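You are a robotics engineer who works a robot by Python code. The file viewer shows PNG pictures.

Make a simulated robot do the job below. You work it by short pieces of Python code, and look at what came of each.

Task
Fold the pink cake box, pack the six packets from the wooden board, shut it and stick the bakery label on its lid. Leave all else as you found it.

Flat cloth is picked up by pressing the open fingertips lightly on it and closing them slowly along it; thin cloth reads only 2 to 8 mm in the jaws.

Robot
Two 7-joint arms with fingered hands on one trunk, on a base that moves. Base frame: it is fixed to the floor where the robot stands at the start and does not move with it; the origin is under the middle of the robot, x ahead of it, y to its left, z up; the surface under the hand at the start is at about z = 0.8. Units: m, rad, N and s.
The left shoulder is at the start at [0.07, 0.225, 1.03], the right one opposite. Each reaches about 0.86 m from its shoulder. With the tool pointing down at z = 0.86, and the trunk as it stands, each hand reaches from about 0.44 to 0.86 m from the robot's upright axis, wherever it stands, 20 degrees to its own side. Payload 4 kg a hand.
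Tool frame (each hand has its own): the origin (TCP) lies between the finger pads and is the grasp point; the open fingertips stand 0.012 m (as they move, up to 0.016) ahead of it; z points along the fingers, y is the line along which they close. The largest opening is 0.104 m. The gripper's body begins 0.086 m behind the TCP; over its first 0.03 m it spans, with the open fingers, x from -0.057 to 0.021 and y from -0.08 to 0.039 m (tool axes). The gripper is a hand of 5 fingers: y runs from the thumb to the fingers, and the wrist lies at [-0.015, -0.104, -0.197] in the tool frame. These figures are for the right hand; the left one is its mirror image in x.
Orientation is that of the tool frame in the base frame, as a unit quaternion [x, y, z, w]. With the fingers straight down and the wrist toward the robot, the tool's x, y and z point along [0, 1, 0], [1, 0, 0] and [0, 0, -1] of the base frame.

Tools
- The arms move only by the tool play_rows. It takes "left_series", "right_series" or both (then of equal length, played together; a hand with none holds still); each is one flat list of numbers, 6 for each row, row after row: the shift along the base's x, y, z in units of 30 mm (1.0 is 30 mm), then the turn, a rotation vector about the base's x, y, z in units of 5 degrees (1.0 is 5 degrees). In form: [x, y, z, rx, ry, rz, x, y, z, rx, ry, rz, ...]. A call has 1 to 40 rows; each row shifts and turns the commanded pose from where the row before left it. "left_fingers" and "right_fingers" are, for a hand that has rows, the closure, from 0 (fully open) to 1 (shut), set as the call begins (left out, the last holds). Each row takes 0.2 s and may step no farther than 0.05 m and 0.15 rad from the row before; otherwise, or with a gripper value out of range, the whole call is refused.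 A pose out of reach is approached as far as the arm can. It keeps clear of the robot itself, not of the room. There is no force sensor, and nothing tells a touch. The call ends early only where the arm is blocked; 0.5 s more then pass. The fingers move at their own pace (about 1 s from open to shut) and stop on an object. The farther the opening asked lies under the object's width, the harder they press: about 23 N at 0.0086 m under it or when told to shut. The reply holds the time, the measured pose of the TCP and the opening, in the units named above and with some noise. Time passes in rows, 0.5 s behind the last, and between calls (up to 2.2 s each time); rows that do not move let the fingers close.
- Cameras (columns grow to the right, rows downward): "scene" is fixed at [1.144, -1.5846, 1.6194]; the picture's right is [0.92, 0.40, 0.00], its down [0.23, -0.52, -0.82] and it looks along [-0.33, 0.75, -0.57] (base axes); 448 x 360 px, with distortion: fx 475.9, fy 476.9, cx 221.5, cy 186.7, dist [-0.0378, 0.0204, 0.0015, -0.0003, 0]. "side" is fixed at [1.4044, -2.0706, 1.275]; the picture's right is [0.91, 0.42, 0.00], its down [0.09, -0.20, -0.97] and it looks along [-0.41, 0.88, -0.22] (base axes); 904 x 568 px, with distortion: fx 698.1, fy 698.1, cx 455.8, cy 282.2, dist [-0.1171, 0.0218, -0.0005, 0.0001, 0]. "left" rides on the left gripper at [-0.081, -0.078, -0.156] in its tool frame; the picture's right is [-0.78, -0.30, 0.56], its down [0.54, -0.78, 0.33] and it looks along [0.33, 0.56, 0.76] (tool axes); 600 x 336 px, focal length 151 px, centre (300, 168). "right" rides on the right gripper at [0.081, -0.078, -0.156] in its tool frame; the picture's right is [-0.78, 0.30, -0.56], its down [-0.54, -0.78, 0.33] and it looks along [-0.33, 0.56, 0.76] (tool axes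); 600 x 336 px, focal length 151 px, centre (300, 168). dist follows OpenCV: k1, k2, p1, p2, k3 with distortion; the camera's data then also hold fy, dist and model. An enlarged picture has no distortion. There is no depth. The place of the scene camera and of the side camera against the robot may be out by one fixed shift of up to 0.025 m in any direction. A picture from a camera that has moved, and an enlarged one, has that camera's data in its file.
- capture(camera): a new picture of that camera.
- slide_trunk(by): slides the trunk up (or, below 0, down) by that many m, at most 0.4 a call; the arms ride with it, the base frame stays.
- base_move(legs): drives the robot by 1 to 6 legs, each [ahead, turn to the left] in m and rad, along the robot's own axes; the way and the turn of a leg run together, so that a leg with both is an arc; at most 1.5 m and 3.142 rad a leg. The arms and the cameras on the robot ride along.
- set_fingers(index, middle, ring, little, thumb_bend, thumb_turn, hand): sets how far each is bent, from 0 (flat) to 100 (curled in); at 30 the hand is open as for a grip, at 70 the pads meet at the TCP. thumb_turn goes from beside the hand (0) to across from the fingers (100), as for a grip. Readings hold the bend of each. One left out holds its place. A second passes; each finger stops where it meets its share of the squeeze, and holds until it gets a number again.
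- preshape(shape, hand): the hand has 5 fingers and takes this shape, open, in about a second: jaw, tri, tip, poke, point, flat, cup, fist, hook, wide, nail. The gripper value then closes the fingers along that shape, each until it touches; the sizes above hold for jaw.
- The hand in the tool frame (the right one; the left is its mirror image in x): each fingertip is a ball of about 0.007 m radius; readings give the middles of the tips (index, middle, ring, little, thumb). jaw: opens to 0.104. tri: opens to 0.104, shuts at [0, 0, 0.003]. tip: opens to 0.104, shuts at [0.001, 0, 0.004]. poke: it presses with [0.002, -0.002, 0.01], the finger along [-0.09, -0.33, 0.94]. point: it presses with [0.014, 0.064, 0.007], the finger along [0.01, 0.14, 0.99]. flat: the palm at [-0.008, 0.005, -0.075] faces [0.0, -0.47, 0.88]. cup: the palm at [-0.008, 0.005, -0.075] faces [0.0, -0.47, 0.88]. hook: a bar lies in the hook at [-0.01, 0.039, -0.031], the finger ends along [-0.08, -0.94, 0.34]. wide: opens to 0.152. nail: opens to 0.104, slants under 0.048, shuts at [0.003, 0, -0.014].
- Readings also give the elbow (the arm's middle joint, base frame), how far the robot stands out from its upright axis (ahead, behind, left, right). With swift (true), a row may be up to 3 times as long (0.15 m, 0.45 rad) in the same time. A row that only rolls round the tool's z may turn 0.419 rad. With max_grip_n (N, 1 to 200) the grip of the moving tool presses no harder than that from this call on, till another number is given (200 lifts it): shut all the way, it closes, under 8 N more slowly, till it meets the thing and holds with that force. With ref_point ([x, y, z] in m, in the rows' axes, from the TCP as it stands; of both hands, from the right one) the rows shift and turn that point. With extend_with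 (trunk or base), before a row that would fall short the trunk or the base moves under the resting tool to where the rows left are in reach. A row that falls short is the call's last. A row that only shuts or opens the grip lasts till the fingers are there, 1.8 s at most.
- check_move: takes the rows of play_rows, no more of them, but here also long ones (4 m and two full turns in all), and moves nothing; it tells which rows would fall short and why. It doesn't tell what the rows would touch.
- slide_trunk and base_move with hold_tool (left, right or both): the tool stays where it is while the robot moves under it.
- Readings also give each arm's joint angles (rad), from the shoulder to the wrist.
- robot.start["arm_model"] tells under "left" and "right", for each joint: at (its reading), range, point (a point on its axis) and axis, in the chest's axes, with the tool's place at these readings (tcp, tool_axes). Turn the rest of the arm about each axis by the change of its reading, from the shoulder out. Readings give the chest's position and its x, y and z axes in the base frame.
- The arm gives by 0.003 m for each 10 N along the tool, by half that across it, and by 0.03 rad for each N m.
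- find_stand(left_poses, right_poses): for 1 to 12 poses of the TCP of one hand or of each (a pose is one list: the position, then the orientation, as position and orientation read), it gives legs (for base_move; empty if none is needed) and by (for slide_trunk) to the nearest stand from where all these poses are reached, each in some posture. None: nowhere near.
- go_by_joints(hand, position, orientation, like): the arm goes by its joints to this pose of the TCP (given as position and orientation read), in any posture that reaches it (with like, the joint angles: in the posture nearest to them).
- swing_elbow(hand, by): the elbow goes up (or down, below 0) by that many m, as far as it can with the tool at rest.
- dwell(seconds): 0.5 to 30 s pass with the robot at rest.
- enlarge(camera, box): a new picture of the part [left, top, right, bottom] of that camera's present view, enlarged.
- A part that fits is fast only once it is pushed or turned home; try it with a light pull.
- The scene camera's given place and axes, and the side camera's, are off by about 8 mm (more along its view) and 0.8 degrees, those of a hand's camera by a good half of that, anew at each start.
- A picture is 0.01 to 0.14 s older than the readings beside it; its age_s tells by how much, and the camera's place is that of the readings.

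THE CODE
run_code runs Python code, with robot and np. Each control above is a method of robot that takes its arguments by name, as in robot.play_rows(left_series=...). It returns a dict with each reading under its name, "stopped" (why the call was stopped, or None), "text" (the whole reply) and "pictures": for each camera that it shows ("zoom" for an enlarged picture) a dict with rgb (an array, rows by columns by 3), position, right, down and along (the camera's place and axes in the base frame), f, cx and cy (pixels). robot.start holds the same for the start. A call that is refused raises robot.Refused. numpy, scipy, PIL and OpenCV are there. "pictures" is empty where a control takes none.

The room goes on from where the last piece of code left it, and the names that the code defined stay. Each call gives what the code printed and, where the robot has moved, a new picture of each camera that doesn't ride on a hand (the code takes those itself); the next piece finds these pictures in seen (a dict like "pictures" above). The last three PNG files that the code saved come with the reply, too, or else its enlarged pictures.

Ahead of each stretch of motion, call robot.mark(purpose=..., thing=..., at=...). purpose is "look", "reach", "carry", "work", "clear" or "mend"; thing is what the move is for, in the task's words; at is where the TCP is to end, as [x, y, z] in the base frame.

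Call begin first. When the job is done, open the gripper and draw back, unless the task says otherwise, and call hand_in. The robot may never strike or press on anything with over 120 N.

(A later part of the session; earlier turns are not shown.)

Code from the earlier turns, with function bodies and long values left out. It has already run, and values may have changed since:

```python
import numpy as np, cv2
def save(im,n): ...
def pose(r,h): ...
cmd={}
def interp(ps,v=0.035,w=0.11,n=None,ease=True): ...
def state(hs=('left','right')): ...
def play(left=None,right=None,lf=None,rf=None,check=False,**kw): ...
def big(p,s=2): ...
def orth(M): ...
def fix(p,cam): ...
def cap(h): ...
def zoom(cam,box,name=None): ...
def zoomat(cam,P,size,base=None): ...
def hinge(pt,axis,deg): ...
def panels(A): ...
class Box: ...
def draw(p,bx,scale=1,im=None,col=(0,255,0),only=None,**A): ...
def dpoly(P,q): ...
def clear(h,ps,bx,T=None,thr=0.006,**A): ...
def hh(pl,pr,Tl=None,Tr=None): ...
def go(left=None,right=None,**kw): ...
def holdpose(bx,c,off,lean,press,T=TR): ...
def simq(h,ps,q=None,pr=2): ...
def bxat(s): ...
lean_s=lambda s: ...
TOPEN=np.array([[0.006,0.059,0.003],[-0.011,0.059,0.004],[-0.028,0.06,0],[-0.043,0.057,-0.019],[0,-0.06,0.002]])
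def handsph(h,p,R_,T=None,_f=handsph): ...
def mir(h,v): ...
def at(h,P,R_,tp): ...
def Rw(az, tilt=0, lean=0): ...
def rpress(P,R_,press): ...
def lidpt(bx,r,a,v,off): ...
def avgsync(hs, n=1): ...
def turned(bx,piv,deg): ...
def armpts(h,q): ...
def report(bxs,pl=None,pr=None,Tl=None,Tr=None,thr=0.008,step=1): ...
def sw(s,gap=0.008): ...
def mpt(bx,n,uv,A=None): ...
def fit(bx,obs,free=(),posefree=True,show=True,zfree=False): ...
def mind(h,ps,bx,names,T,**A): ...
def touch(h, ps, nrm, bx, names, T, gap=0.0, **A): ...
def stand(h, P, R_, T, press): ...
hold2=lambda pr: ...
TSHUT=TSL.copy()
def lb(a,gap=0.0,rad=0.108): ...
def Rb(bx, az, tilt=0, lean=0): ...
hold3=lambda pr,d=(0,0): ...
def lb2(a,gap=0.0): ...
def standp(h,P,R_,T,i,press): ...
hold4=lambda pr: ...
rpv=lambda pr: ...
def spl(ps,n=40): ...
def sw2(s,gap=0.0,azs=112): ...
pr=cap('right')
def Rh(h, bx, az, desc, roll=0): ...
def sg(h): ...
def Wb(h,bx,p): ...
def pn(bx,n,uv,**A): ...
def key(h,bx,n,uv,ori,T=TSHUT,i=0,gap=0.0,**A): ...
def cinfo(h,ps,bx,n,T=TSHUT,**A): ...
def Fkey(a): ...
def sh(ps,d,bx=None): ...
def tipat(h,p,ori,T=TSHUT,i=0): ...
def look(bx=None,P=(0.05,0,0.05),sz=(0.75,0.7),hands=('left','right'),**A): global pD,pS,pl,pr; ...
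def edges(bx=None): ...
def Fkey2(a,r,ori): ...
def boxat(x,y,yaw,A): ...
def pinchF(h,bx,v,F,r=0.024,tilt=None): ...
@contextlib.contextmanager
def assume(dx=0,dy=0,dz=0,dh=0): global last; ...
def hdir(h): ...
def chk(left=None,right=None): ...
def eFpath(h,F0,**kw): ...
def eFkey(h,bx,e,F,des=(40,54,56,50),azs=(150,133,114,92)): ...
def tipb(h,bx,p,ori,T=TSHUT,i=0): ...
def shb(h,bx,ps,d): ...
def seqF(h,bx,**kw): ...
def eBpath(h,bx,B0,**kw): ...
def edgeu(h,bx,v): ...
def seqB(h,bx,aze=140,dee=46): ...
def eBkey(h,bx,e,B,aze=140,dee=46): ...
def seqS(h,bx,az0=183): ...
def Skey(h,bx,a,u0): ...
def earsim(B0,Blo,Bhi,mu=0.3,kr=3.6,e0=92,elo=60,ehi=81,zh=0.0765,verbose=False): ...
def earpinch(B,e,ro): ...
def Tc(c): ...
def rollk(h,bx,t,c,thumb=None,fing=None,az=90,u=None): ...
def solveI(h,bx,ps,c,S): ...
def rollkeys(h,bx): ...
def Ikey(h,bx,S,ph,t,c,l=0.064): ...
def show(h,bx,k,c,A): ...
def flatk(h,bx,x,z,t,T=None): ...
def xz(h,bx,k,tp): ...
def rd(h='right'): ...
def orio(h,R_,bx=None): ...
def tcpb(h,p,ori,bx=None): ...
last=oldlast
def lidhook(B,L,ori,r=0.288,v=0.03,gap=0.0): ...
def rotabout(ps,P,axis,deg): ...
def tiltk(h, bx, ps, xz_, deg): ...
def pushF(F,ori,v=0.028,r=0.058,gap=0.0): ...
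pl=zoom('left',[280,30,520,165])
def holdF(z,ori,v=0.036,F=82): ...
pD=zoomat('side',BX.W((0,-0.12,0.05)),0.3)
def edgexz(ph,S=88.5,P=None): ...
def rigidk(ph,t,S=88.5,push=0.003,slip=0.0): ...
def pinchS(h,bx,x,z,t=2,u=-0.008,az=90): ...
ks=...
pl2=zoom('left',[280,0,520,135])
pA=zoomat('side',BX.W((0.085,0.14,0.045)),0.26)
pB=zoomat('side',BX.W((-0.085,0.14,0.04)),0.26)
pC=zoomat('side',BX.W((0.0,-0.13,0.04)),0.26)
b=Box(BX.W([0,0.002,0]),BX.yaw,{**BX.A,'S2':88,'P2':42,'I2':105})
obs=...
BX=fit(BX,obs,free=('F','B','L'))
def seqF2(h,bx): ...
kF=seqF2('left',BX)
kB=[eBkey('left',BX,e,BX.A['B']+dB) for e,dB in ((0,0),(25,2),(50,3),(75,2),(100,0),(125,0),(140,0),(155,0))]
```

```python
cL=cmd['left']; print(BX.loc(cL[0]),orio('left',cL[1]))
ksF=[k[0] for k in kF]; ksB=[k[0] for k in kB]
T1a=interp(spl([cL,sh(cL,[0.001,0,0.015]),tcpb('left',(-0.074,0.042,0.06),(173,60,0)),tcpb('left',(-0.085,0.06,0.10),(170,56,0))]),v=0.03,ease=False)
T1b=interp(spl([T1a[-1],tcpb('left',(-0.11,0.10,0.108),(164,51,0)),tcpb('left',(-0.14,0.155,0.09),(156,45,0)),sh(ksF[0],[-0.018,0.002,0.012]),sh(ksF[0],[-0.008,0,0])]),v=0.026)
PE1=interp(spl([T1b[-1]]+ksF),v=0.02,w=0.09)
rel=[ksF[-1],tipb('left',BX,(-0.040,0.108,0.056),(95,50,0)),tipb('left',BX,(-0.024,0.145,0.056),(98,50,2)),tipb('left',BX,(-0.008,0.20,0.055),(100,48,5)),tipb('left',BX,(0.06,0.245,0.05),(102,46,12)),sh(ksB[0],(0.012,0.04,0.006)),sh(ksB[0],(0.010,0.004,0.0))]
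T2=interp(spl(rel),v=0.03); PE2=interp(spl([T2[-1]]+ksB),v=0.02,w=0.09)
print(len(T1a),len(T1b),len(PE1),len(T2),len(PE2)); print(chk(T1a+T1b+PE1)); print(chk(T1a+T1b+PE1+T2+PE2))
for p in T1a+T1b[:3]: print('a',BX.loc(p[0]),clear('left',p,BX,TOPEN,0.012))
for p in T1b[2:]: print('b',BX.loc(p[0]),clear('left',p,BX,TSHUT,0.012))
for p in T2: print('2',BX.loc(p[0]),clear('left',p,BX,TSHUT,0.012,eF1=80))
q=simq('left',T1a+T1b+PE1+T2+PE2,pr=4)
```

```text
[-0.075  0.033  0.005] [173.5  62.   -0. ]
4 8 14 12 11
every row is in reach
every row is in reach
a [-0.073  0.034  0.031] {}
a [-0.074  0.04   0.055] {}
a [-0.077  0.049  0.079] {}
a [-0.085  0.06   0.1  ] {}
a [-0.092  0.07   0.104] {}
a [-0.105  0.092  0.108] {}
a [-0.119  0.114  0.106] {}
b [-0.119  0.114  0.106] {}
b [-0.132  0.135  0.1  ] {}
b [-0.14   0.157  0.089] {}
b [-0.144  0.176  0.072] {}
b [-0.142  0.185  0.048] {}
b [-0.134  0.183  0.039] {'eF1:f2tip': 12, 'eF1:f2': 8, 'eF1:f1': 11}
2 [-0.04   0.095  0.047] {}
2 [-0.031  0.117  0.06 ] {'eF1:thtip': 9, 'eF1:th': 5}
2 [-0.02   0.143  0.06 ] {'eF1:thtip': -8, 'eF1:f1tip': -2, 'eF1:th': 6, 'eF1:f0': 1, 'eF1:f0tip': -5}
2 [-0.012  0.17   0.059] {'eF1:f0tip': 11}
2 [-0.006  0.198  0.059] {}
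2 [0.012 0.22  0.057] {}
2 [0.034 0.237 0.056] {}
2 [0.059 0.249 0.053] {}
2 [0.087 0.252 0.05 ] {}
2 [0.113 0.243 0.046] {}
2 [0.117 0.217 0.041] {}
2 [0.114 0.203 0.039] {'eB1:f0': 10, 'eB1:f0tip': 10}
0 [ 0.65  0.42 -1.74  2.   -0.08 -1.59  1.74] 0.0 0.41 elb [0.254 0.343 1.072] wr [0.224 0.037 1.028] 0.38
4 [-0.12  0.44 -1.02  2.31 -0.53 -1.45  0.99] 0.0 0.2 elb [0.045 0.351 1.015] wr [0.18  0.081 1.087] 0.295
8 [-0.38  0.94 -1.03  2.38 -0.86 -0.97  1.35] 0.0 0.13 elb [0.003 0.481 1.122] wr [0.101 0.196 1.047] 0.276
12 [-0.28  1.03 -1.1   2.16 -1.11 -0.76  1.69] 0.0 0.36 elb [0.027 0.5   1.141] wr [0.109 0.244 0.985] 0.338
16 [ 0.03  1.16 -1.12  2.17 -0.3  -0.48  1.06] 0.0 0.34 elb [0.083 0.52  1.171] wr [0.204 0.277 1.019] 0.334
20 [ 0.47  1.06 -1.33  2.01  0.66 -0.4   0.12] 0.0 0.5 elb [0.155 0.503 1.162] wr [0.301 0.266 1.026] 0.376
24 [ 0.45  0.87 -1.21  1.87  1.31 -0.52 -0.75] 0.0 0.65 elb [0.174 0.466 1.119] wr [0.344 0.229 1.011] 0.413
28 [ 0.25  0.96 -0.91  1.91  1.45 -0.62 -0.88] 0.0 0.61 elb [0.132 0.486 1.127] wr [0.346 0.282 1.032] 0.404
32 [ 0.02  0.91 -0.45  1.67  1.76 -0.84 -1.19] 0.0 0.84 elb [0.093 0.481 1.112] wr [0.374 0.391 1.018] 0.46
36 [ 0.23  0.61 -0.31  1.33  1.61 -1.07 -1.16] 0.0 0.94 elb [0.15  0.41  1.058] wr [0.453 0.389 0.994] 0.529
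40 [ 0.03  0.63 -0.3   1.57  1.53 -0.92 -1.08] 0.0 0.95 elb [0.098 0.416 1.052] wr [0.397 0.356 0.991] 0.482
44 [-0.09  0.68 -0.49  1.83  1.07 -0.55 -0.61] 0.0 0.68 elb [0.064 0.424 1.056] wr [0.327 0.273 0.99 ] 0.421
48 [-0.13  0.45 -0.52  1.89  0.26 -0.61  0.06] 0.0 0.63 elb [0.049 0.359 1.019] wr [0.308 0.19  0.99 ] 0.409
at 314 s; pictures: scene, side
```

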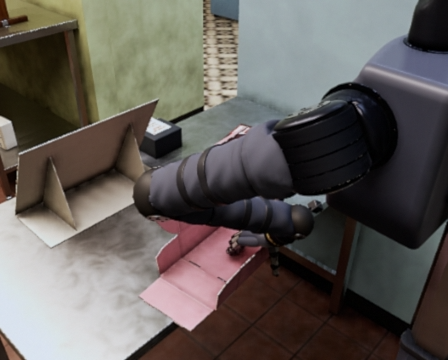

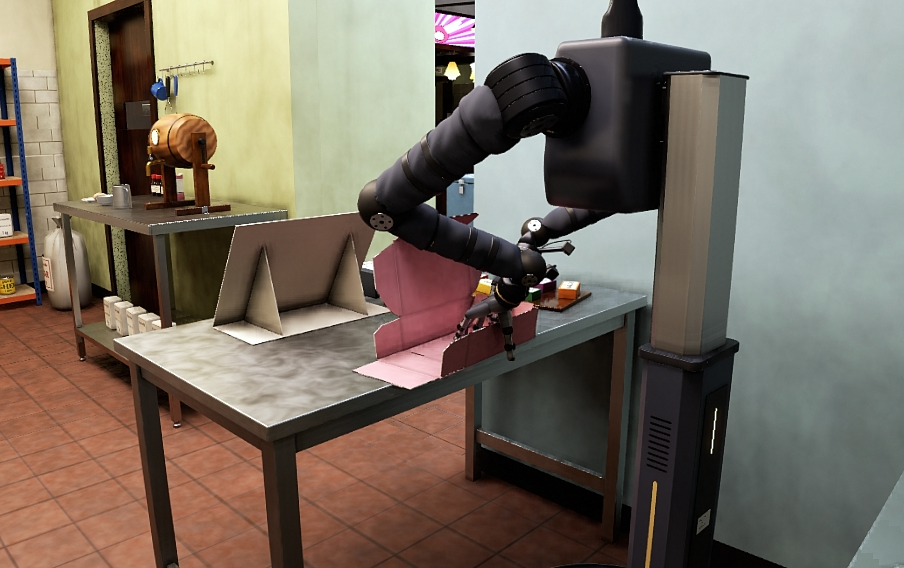

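```python
Rn=(pose(last,'right')[0]+np.array([0,0,-0.006]),cmd['right'][1])
robot.mark(purpose='reach',thing='pink cake box: front-left ear',at=list(map(float,T1b[-1][0])))
r=play([cL]+T1a,[Rn])
if not r.get('stopped'): r=play(T1b,lf=1.0)
if not r.get('stopped'):
    robot.mark(purpose='work',thing='pink cake box: fold the front-left ear in',at=list(map(float,PE1[-1][0])))
    r=play(PE1)
rd('right'); BX.A.update(eF1=150); look(BX,P=(0.0,0.03,0.06),sz=(0.55,0.5))
```

```text
left pos [ 0.897 -0.77   0.903] err mm [ 1.1 -0.2  1.3] rot [ 0.1 -0.   0. ] w 0.0958 q [ 1.14  0.33 -2.22  2.28  0.1  -1.77  2.18] elb [ 0.764 -1.005  1.177]
right pos [ 0.88  -0.557  0.83 ] err mm [-0.7 -0.9  6.5] rot [-0.9  0.7 -0.3] w 0.0412 q [ 0.79  0.82 -1.43  1.6  -1.42  0.82  1.86] elb [ 1.148 -0.327  1.153]
left pos [ 0.914 -0.901  0.842] err mm [-0.5  0.2  1.6] rot [ 0.2 -0.2  0.2] w 0.0256 q [ 0.7   0.94 -2.32  2.15 -1.03 -1.31  2.03] elb [ 0.851 -1.218  1.155]
left pos [ 0.848 -0.785  0.836] err mm [-0.5  1.6 -1.4] rot [ 0.  -0.   0.1] w 0.0 q [ 1.19  0.78 -2.19  1.85 -0.38 -0.01  1.3 ] elb [ 0.767 -1.148  1.218]
[32.0, 32.0, 34.0, 36.0, 74.0, 100.0] x,z: [(0.045, 0.026), (0.046, 0.027), (0.044, 0.029), (0.04, 0.046), (-0.004, 0.027)] u [-0.026 -0.009  0.007  0.022 -0.02 ] err [0.3 1.2 6.5]
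at 321 s; pictures: scene, side, a.png, b.png, c.png
```

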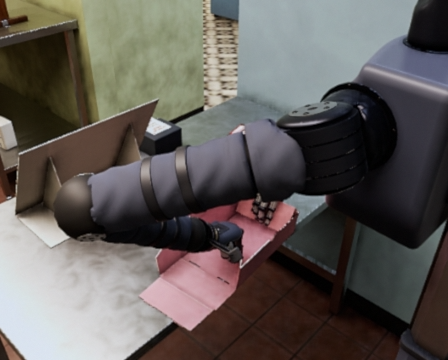

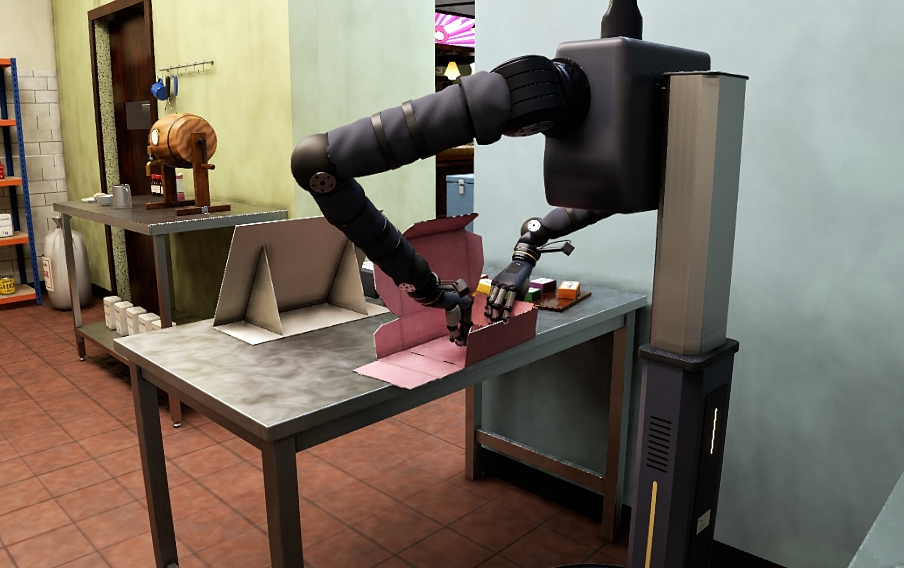

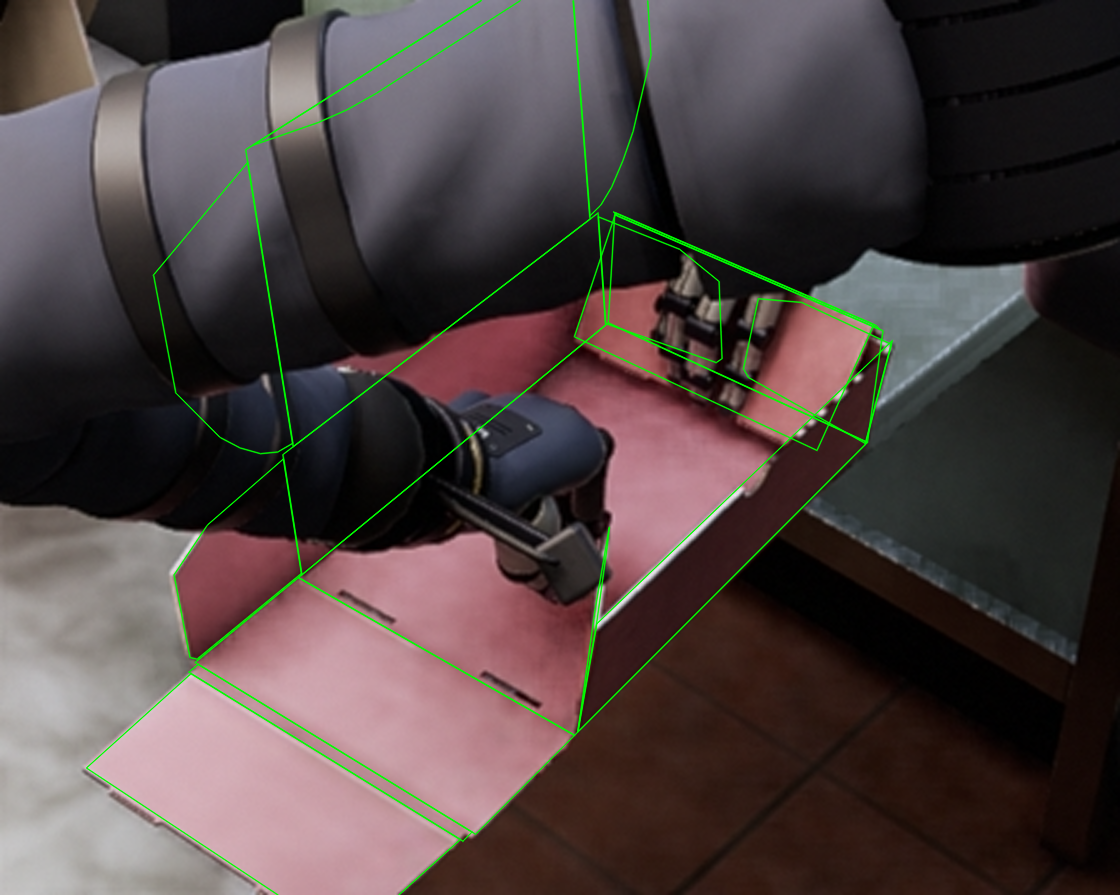

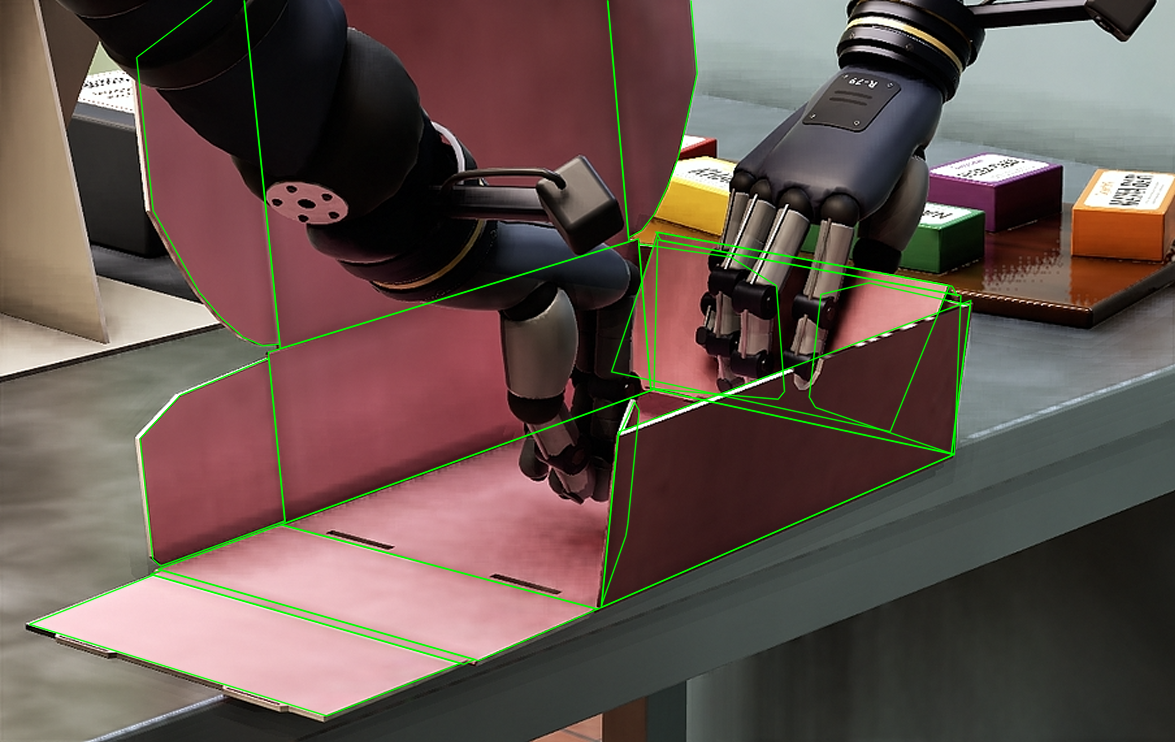

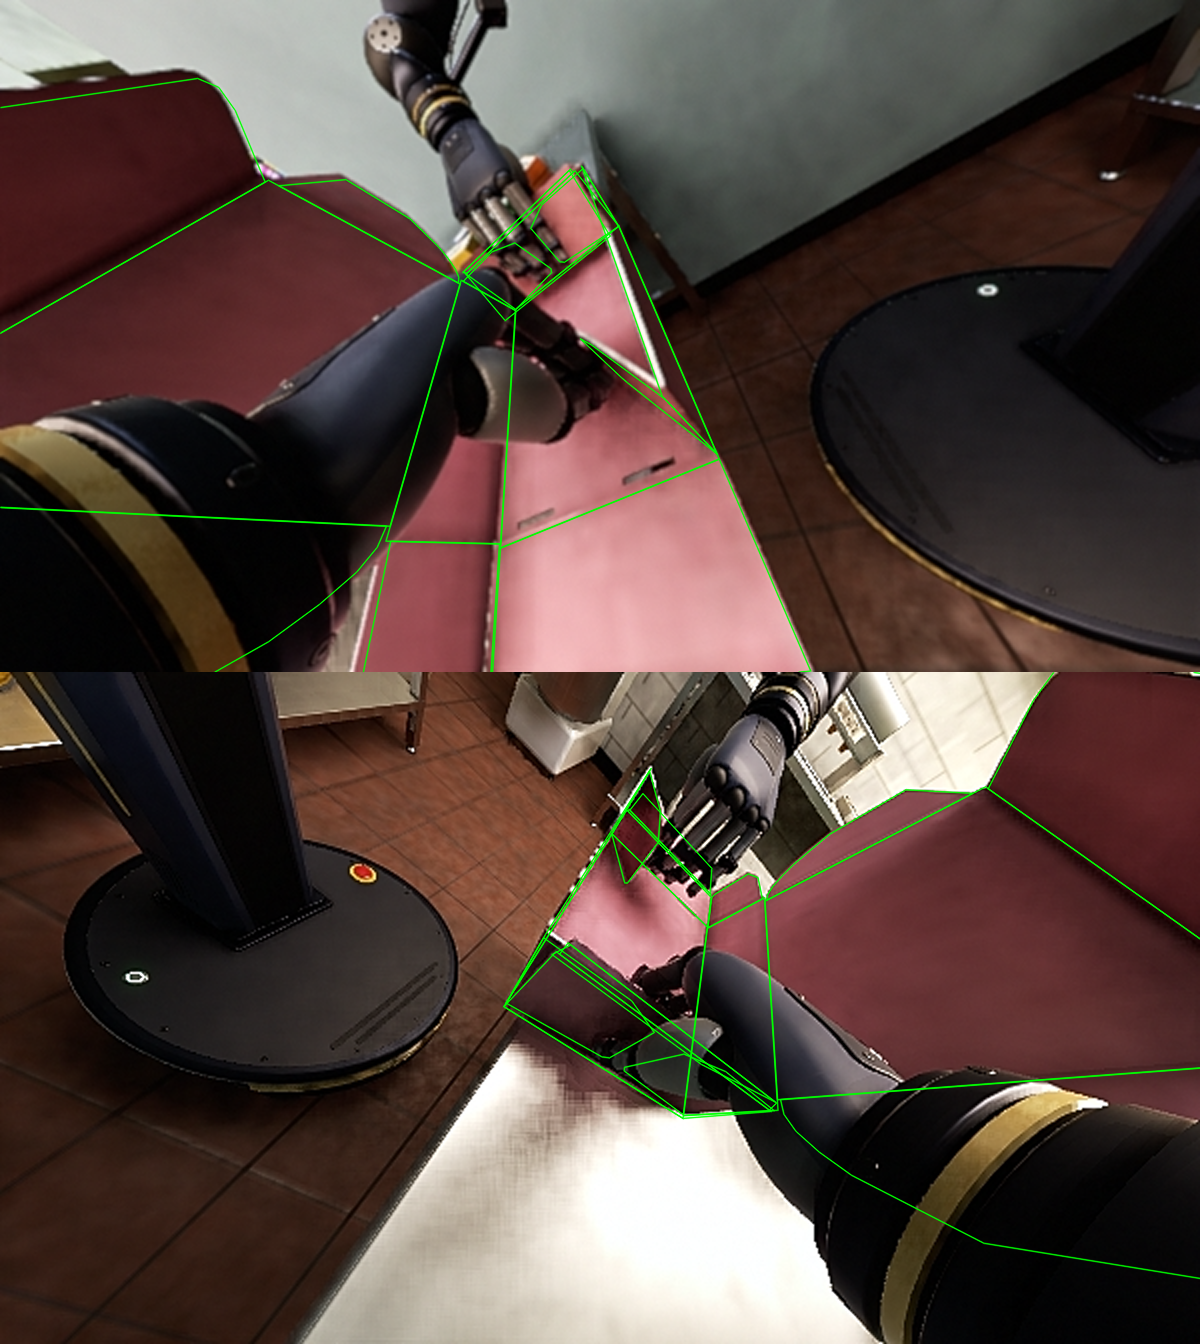

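```python
t=chk(T2+PE2); print(t)
if 'every row' in t:
    robot.mark(purpose='reach',thing='pink cake box: back-left ear',at=list(map(float,T2[-1][0])))
    r=play(T2)
    if not r.get('stopped'):
        robot.mark(purpose='work',thing='pink cake box: fold the back-left ear in',at=list(map(float,PE2[-1][0])))
        r=play(PE2)
    rd('right'); BX.A.update(eF1=79,eB1=155); look(BX,P=(0.0,0.03,0.06),sz=(0.55,0.5))
```

```text
every row is in reach
left pos [ 0.669 -0.863  0.839] err mm [-0.2 -0.7 -0.8] rot [-0.5 -0.2  0.2] w 0.0 q [ 1.06  0.92 -1.89  1.35 -0.11  0.49  1.33] elb [ 0.794 -1.19   1.209]
left pos [ 0.769 -0.77   0.83 ] err mm [-2.1  1.   0.4] rot [ 0.1 -0.3  0.2] w 0.0 q [ 0.43  0.8  -1.33  1.89 -0.24 -0.6   1.16] elb [ 0.877 -1.192  1.104]
[32.0, 33.0, 35.0, 36.0, 34.0, 100.0] x,z: [(0.043, 0.026), (0.044, 0.025), (0.042, 0.03), (0.04, 0.045), (-0.004, 0.026)] u [-0.025 -0.007  0.008  0.023 -0.019] err [2.  1.1 5.6]
at 327 s; pictures: scene, side, a.png, b.png, c.png
```

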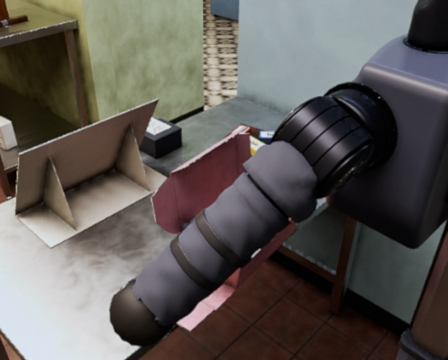

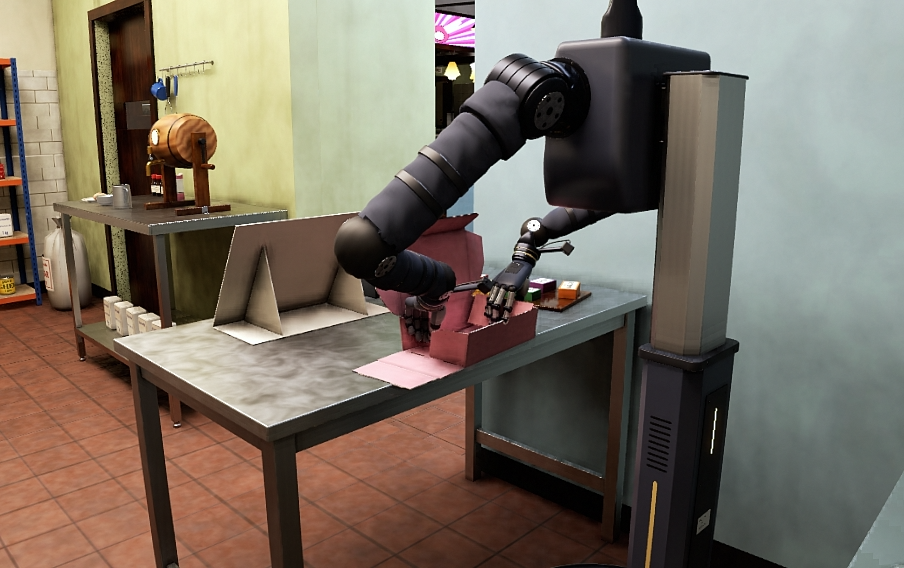

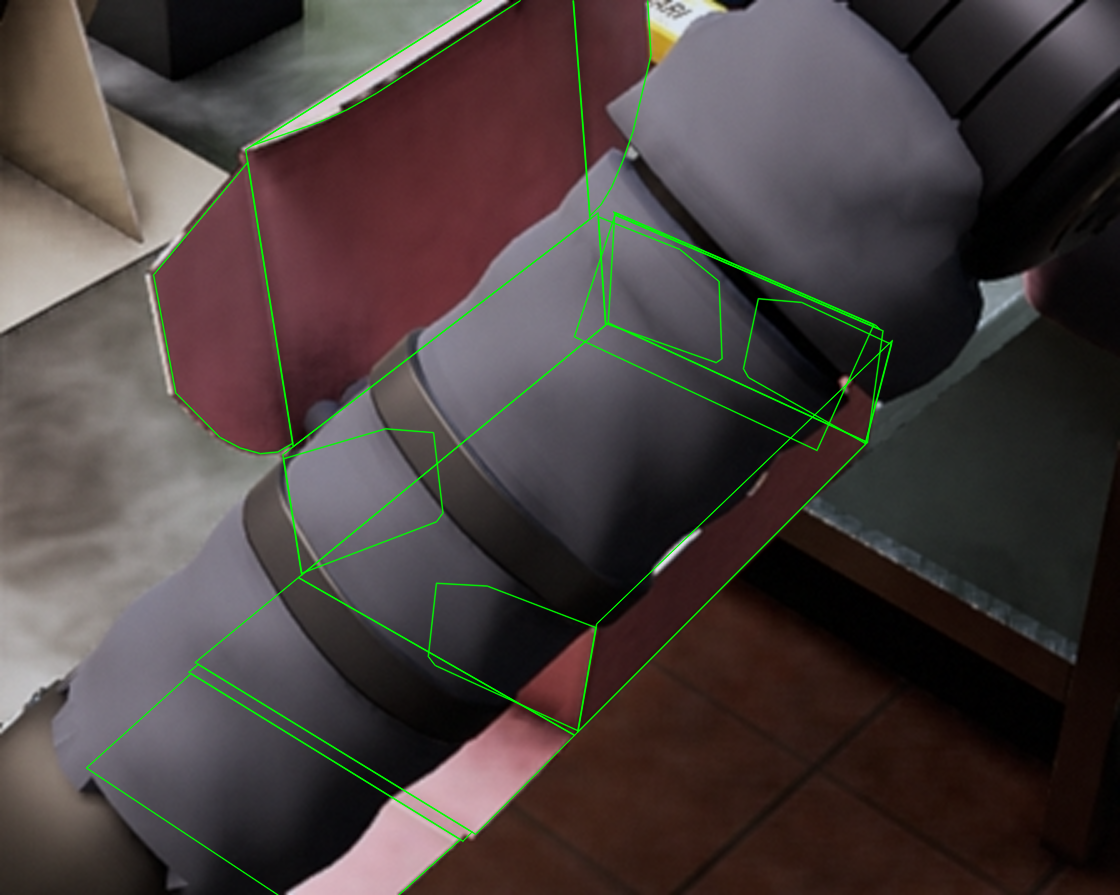

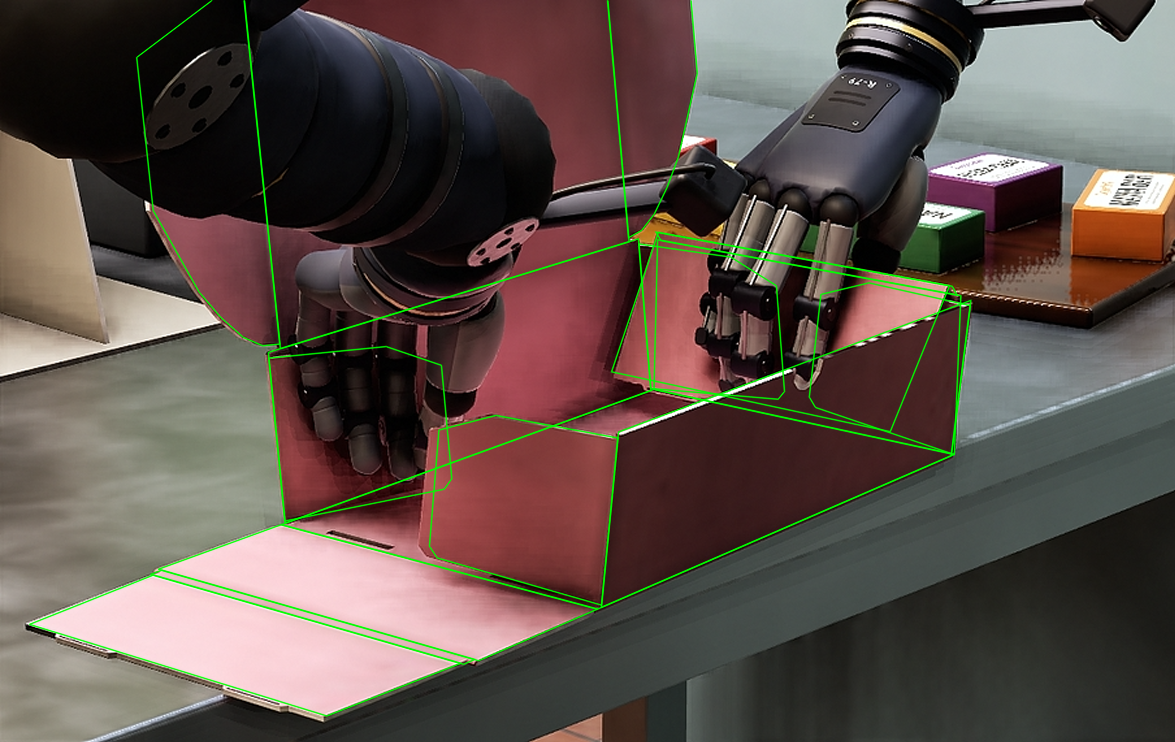

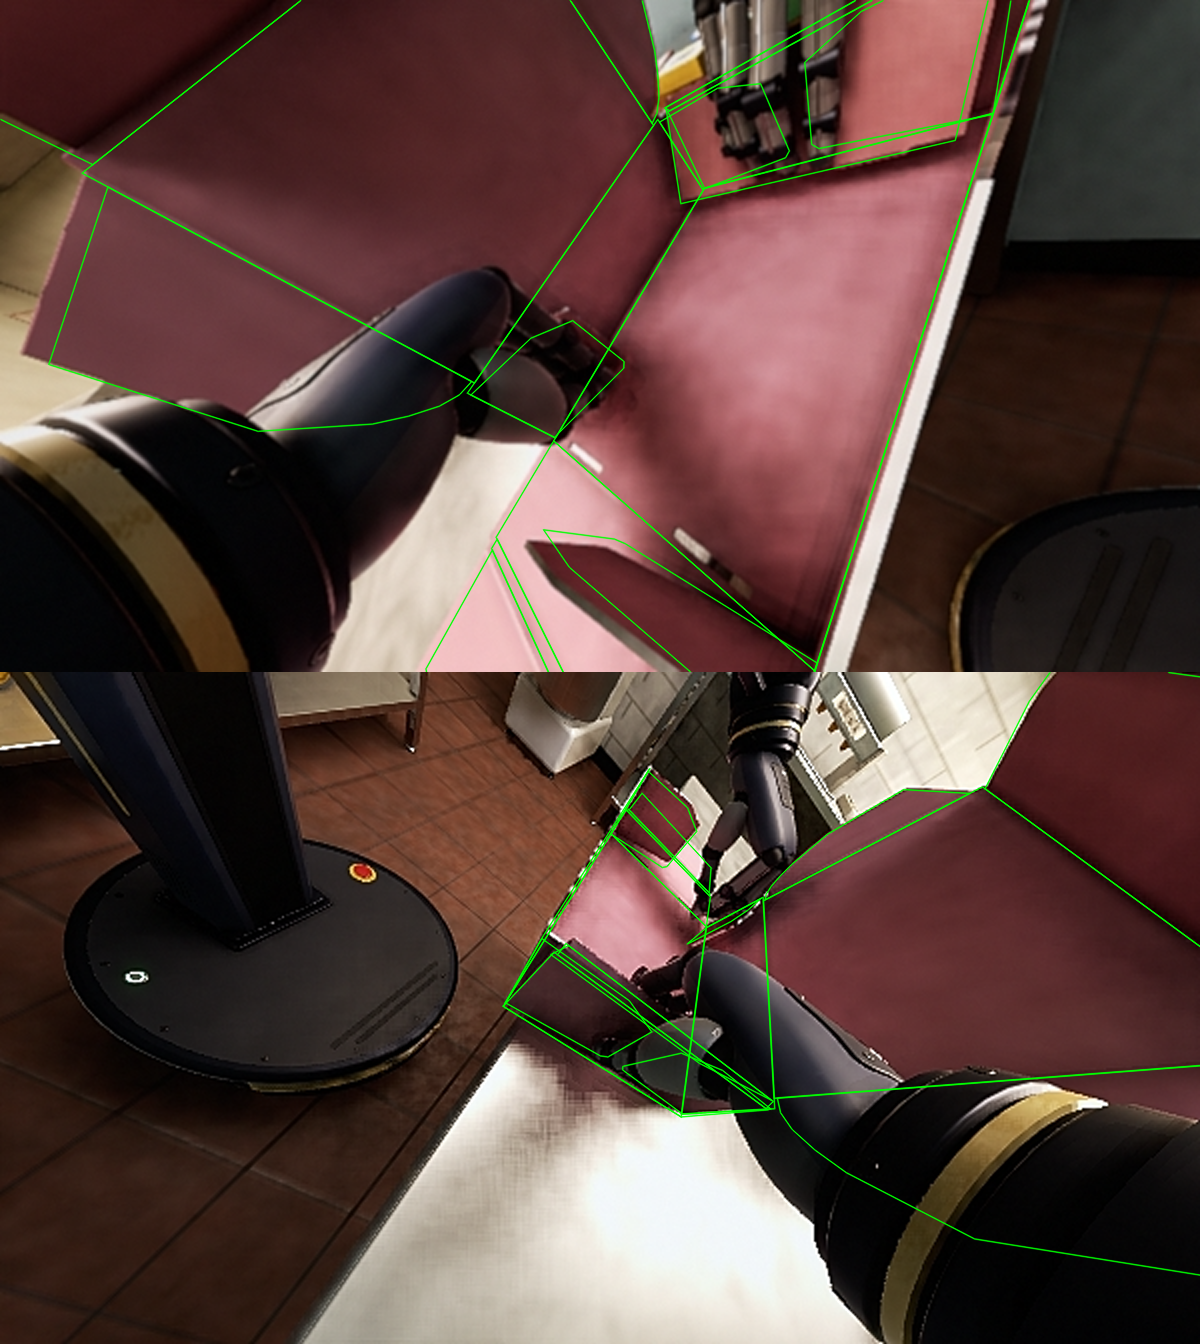

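```python
pA=zoomat('side',BX.W((-0.03,0.14,0.04)),0.2)
obs=[(pl,2,(528,545),'eF1',(-0.1405,0.209)),(pD,1.3,(427,429),'eF1',(-0.1405,0.209)),(pD,1.3,(419,546),'eF1',(-0.090,0.209))]
b=fit(BX,obs,free=('eF1',),posefree=False)
save(draw(pA,b,1.3,only=('eF1','F','S1')),'a')
q=b.loc(b.polys()['eF1']); print([(round(0.1325-p[1],4),round(p[2],4)) for p in q])
pz=zoom('left',[240,220,440,332]); save(draw(pz,b,2,only=('eF1','S1')),'b')
```

```text
box [ 1.009 -0.381] yaw -174.4 {'eF1': 74.5} res [3.1 2.7 2.2]
[(np.float64(0.0025), np.float64(0.001)), (np.float64(-0.0175), np.float64(0.0088)), (np.float64(-0.0186), np.float64(0.0132)), (np.float64(-0.0186), np.float64(0.0634)), (np.float64(-0.0119), np.float64(0.0732)), (np.float64(0.0025), np.float64(0.0716))]
at 327 s; pictures: a.png, b.png
```

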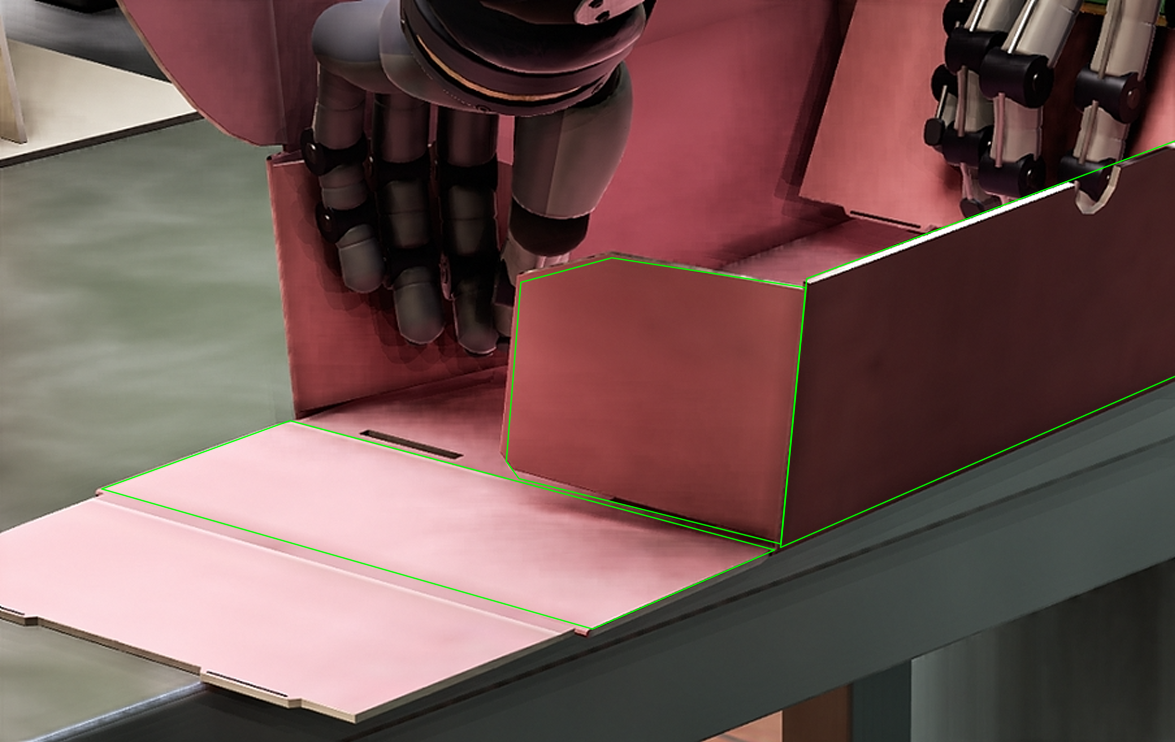

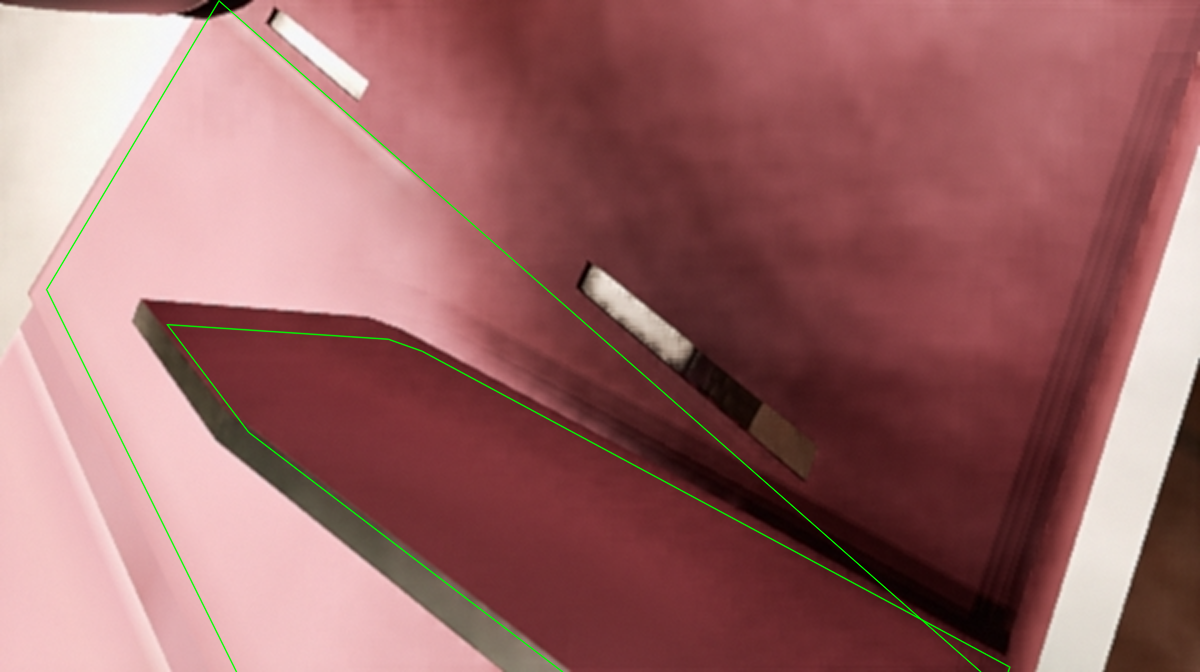

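```python
BX.A.update(eF1=75,eB1=79)
C3=0.3; T3=Tc(C3)
def Lkey(S,ph,az,de,l=0.060,u=-0.052,T=T3,gap=0.0,i=0,roll=0):
    A={'S1':S,'P1':ph/2,'I1':ph/2}; return key('left',BX,'I1',(u,0.213+l),(az,de,roll),T=T,i=i,gap=gap,**A),A
spec=[(0,0,180,5,0.052),(15,8,176,4,0.052),(30,12,166,2,0.053),(45,13,150,2,0.055),(60,14,132,4,0.058),(75,15,114,7,0.06),(90,16,101,10,0.061),(96,32,94,15,0.062),(96,55,91,25,0.061),(93,80,90,37,0.06),(91,105,90,50,0.06),(90,122,90,58,0.06)]
LK=[Lkey(S,ph,az,de,l) for S,ph,az,de,l in spec]
for (k,A),s in zip(LK,spec):
    e={'eF1':max(75,min(95,60+s[0]*0.4)),'eB1':max(79,min(95,60+s[0]*0.4))}
    print(s,'tip',BX.loc(k[0]+k[1]@mir('left',T3[0])).round(3),'th',xz('left',BX,k,T3[4]),cinfo('left',k,BX,'I1',T3,**A),{a:b for a,b in clear('left',k,BX,T3,0.012,**A,**e).items() if not a.startswith('I1:f')},hh(k,cmd['right'],T3)[0])
W0=sh(LK[0][0],[0,0,-0.007])
rel=[cmd['left'],tipb('left',BX,(0.044,0.108,0.058),(140,43,0)),tipb('left',BX,(0.028,0.15,0.066),(140,38,0)),tipb('left',BX,(0.0,0.2,0.068),(146,32,0))]
app=[rel[-1],tipb('left',BX,(-0.075,0.235,0.052),(158,22,0),T3,0),tipb('left',BX,(-0.104,0.258,0.015),(170,12,0),T3,0),sh(W0,[-0.036,0,0.0]),W0]
P3a=interp(spl(rel),v=0.03,ease=False); P3b=interp(spl(app),v=0.028)
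for p in P3a: print('a',BX.loc(p[0]),clear('left',p,BX,TSHUT,0.012))
for p in P3b: print('b',BX.loc(p[0]),clear('left',p,BX,T3,0.012),clear('left',p,BX,TSHUT,0.012))
P3c=interp(spl([W0]+[k for k,_ in LK[:8]]),v=0.02,w=0.1); P3d=interp(spl([k for k,_ in LK[7:]]),v=0.012,w=0.08)
print(len(P3a),len(P3b),len(P3c),len(P3d)); print(chk(P3a+P3b+P3c)); print(chk(P3a+P3b+P3c+P3d))
q=simq('left',P3a+P3b+P3c+P3d,pr=4)
```

```text
(0, 0, 180, 5, 0.052) tip [-0.052  0.265 -0.045] th (-0.139, -0.117) f1 at [-0.078  0.281] off-normal 28 {'table:f0tip': 11} 341
(15, 8, 176, 4, 0.052) tip [-0.052  0.268  0.019] th (-0.145, -0.055) f1 at [-0.073  0.285] off-normal 59 {} 336
(30, 12, 166, 2, 0.053) tip [-0.052  0.253  0.064] th (-0.137, -0.012) f0 at [-0.078  0.279] off-normal 15 {} 320
(45, 13, 150, 2, 0.055) tip [-0.052  0.226  0.099] th (-0.12, 0.024) f0tip at [-0.061  0.275] off-normal 0 {} 296
(60, 14, 132, 4, 0.058) tip [-0.052  0.196  0.124] th (-0.102, 0.05) f0tip at [-0.052  0.271] off-normal 0 {} 271
(75, 15, 114, 7, 0.06) tip [-0.052  0.161  0.138] th (-0.077, 0.067) f0tip at [-0.052  0.273] off-normal 0 {} 241
(90, 16, 101, 10, 0.061) tip [-0.052  0.122  0.141] th (-0.044, 0.073) f0tip at [-0.052  0.274] off-normal 0 {} 206
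(96, 32, 94, 15, 0.062) tip [-0.052  0.091  0.133] th (-0.018, 0.07) f1tip at [-0.035  0.274] off-normal 0 {} 171
(96, 55, 91, 25, 0.061) tip [-0.052  0.072  0.116] th (-0.01, 0.064) f1tip at [-0.035  0.274] off-normal 0 {'eF1:thtip': 8, 'S1:thtip': 9, 'P1:thtip': 12} 148
(93, 80, 90, 37, 0.06) tip [-0.052  0.066  0.095] th (-0.013, 0.059) f1tip at [-0.035  0.273] off-normal 0 {'eF1:thtip': 11, 'S1:thtip': 8, 'P1:thtip': 11} 136
(91, 105, 90, 50, 0.06) tip [-0.052  0.066  0.07 ] th (-0.019, 0.052) f1tip at [-0.035  0.273] off-normal 0 {'S1:thtip': 11, 'S1:th': 12, 'P1:th': 12} 129
(90, 122, 90, 58, 0.06) tip [-0.052  0.071  0.053] th (-0.026, 0.047) f1tip at [-0.035  0.274] off-normal 0 {} 129
a [0.045 0.105 0.052] {'B:f3tip': 10, 'B:f2': 10, 'B:f3': 11, 'L:f2': 9, 'eB1:f3tip': -6, 'eB1:f2tip': 3, 'eB1:f2': 7, 'eB1:f3': 2, 'W1:f3tip': 10, 'W1:f2': 10, 'W1:f3': 9}
a [0.041 0.13  0.065] {'eB1:thtip': -3, 'eB1:f1tip': -8, 'eB1:th': 2, 'eB1:f2tip': 1, 'eB1:f2': 8, 'eB1:f0tip': 9, 'eB1:f1': 6}
a [0.03  0.157 0.069] {'eB1:thtip': 7, 'eB1:f0': 11, 'eB1:f0tip': -2}
a [0.016 0.184 0.07 ] {}
a [0.    0.209 0.07 ] {}
b [-0.013  0.214  0.068] {} {}
b [-0.038  0.224  0.062] {} {}
b [-0.062  0.234  0.054] {} {}
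b [-0.086  0.244  0.043] {} {}
b [-0.107  0.254  0.029] {} {}
b [-0.122  0.262  0.014] {} {}
b [-0.133  0.269 -0.005] {} {}
b [-0.134  0.27  -0.029] {} {}
b [-0.13   0.27  -0.057] {} {}
b [-0.121  0.271 -0.082] {} {}
b [-0.094  0.271 -0.085] {} {}
b [-0.081  0.271 -0.085] {'I1:f1': 7, 'table:f0tip': 11} {}
5 12 20 11
every row is in reach
every row is in reach
0 [ 0.36  0.85 -1.2   1.95 -0.18 -0.57  1.05] 0.0 0.56 elb [0.158 0.462 1.106] wr [0.31  0.209 1.009] 0.393
4 [-0.49  0.84 -0.37  2.04 -0.73 -0.17  1.27] 0.0 0.47 elb [-0.021  0.465  1.111] wr [0.216 0.304 0.99 ] 0.369
8 [-0.88  0.25  0.07  1.95 -0.66  0.33  0.8 ] 0.0 0.27 elb [-0.164  0.31   1.102] wr [0.1   0.306 0.938] 0.392
12 [-0.79  0.05  0.07  1.42 -0.02  0.91  0.09] 0.0 0.36 elb [-0.149  0.242  1.073] wr [0.019 0.265 0.813] 0.511
16 [-0.46  0.16 -0.26  0.97  0.47  1.19 -0.19] 0.0 0.56 elb [-0.057  0.273  1.018] wr [0.068 0.243 0.736] 0.584
20 [-0.6   0.41 -0.44  1.37  0.75  1.11 -0.39] 0.0 0.56 elb [-0.087  0.348  1.056] wr [0.068 0.263 0.801] 0.52
24 [-0.54  0.8  -0.7   1.63  0.86  1.1  -0.41] 0.0 0.61 elb [-0.04   0.453  1.107] wr [0.089 0.316 0.86 ] 0.469
28 [-0.26  1.09 -1.    1.74  0.78  1.02 -0.24] 0.0 0.78 elb [0.038 0.51  1.155] wr [0.145 0.362 0.903] 0.445
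32 [ 0.02  1.15 -1.09  1.75  0.39  0.85  0.2 ] 0.0 0.76 elb [0.083 0.519 1.17 ] wr [0.23  0.375 0.937] 0.441
36 [ 0.28  1.04 -1.14  1.74 -0.16  0.71  0.76] 0.0 0.77 elb [0.128 0.501 1.147] wr [0.313 0.331 0.965] 0.443
40 [ 0.46  1.04 -1.27  1.84 -0.61  0.48  1.22] 0.0 0.67 elb [0.157 0.499 1.157] wr [0.333 0.296 1.002] 0.419
44 [ 0.86  1.   -1.69  1.94 -1.39  0.3   2.11] 0.0 0.57 elb [0.216 0.492 1.19 ] wr [0.341 0.254 1.035] 0.395
47 [ 0.39  0.88 -1.07  1.97 -1.95  0.77  2.46] 0.0 0.54 elb [0.163 0.469 1.117] wr [0.345 0.227 1.046] 0.388
at 327 s; pictures: scene, side
```

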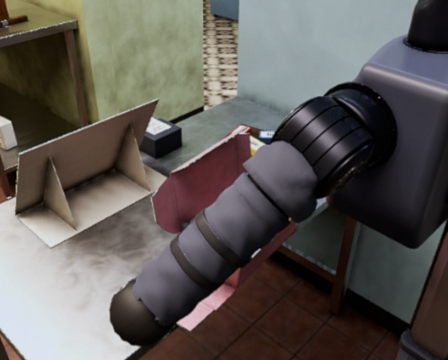

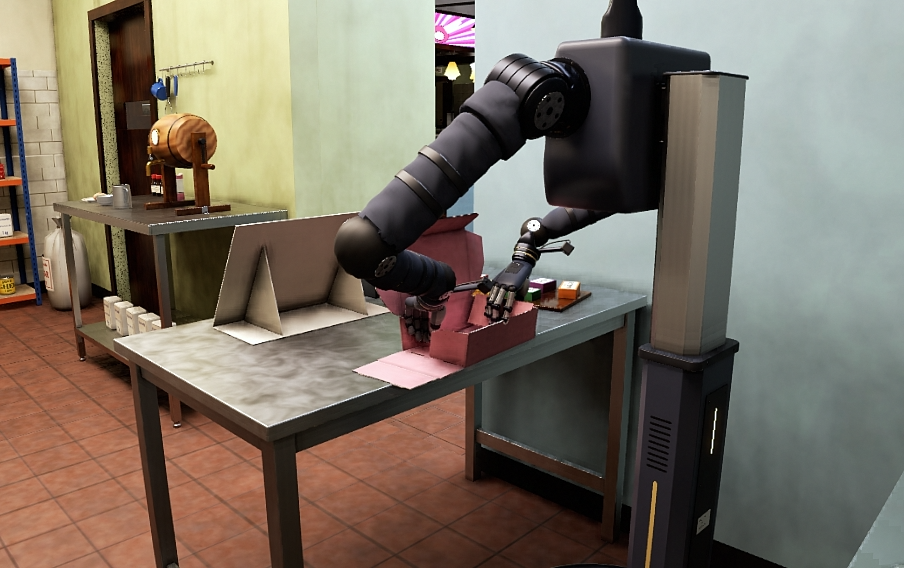

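```python
spec=[(0,0,180,4,0.043),(15,8,176,3,0.046),(30,12,166,2,0.051),(45,13,150,2,0.055),(60,14,132,4,0.058),(75,15,114,7,0.06),(90,16,101,10,0.061),(96,32,94,15,0.062),(96,55,91,25,0.061),(93,80,90,37,0.06),(91,105,90,50,0.06),(90,122,90,58,0.06)]
LK=[Lkey(S,ph,az,de,l) for S,ph,az,de,l in spec]
for (k,A),s in list(zip(LK,spec))[:3]: print(s,'tip',BX.loc(k[0]+k[1]@mir('left',T3[0])).round(3),cinfo('left',k,BX,'I1',T3,**A),clear('left',k,BX,T3,0.012,**A))
W0=sh(LK[0][0],[0,0,-0.006])
rel=[cmd['left'],tipb('left',BX,(0.040,0.108,0.056),(140,43,0)),tipb('left',BX,(0.026,0.15,0.066),(140,38,0)),tipb('left',BX,(0.0,0.2,0.068),(146,32,0))]
app=[rel[-1],tipb('left',BX,(-0.07,0.23,0.05),(158,22,0),T3,0),tipb('left',BX,(-0.098,0.25,0.012),(170,12,0),T3,0),sh(W0,[-0.03,0,0.004]),W0]
P3a=interp(spl(rel),v=0.03,ease=False); P3b=interp(spl(app),v=0.028)
print([clear('left',p,BX,T3,0.012) for p in P3b])
P3c=interp(spl([W0]+[k for k,_ in LK[:3]]),v=0.016,w=0.1)
t=chk(P3a+P3b+P3c); print(t)
if 'every row' in t:
    robot.mark(purpose='reach',thing='pink cake box: left side flap',at=list(map(float,W0[0])))
    r=play(P3a)
    if not r.get('stopped'): r=play(P3b,[sh(cmd['right'],[0,0,-0.0025])],lf=C3)
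    if not r.get('stopped'):
        robot.mark(purpose='work',thing='pink cake box: raise the left side wall and roll its inner wall over the ears',at=list(map(float,LK[-1][0][0])))
        r=play(P3c)
    rd('right'); BX.A.update(LK[2][1]); look(BX,P=(0.0,0.06,0.06),sz=(0.6,0.55))
```

```text
(0, 0, 180, 4, 0.043) tip [-0.052  0.256 -0.044] f1 at [-0.079  0.272] off-normal 29 {'I1:f2': 8, 'I1:f1': 0, 'table:f0tip': 10}
(15, 8, 176, 3, 0.046) tip [-0.052  0.265  0.01 ] f1 at [-0.078  0.285] off-normal 45 {'I1:f0': 8, 'I1:f1': 0}
(30, 12, 166, 2, 0.051) tip [-0.052  0.251  0.062] f0 at [-0.078  0.277] off-normal 14 {'I1:f1tip': 11, 'I1:f0': 0, 'I1:f0tip': 5, 'I1:f1': 7}
[{}, {}, {}, {}, {}, {}, {}, {'I1:f1tip': 9, 'I1:f2tip': 10, 'I1:f0tip': 11}, {'I1:f1tip': 11}, {}, {'I1:f1': 12}, {'I1:f1': 6, 'table:f0tip': 10}]
every row is in reach
left pos [ 0.778 -0.894  0.871] err mm [ 0.2  0.8 -0.8] rot [ 0.  -0.1 -0.4] w 0.0 q [-0.26  1.05 -0.73  2.04 -1.14 -0.38  1.86] elb [ 0.987 -1.292  1.15 ]
left pos [ 0.844 -0.962  0.717] err mm [ 0.4  3.3 -0.7] rot [ 0.3  0.1 -0.3] w 0.0733 q [-0.3   0.36 -0.83  0.95 -2.1  -1.4   2.74] elb [ 1.096 -1.148  1.018]
right pos [ 0.879 -0.556  0.828] err mm [-2.  -0.3  7. ] rot [-1.   0.7 -0.3] w 0.0414 q [ 0.79  0.82 -1.43  1.6  -1.42  0.82  1.86] elb [ 1.148 -0.328  1.155]
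left pos [ 0.839 -0.965  0.828] err mm [-1.   0.7 -1.4] rot [-0.1 -0.2  0. ] w 0.0735 q [-0.48  0.74 -0.81  1.54 -2.13 -1.23  2.62] elb [ 1.078 -1.26   1.089]
[32.0, 33.0, 35.0, 36.0, 33.0, 100.0] x,z: [(0.044, 0.023), (0.044, 0.024), (0.041, 0.028), (0.039, 0.043), (-0.003, 0.024)] u [-0.024 -0.008  0.008  0.023 -0.019] err [2.1 0.3 5.8]
at 334 s; pictures: scene, side, a.png, b.png, c.png
```

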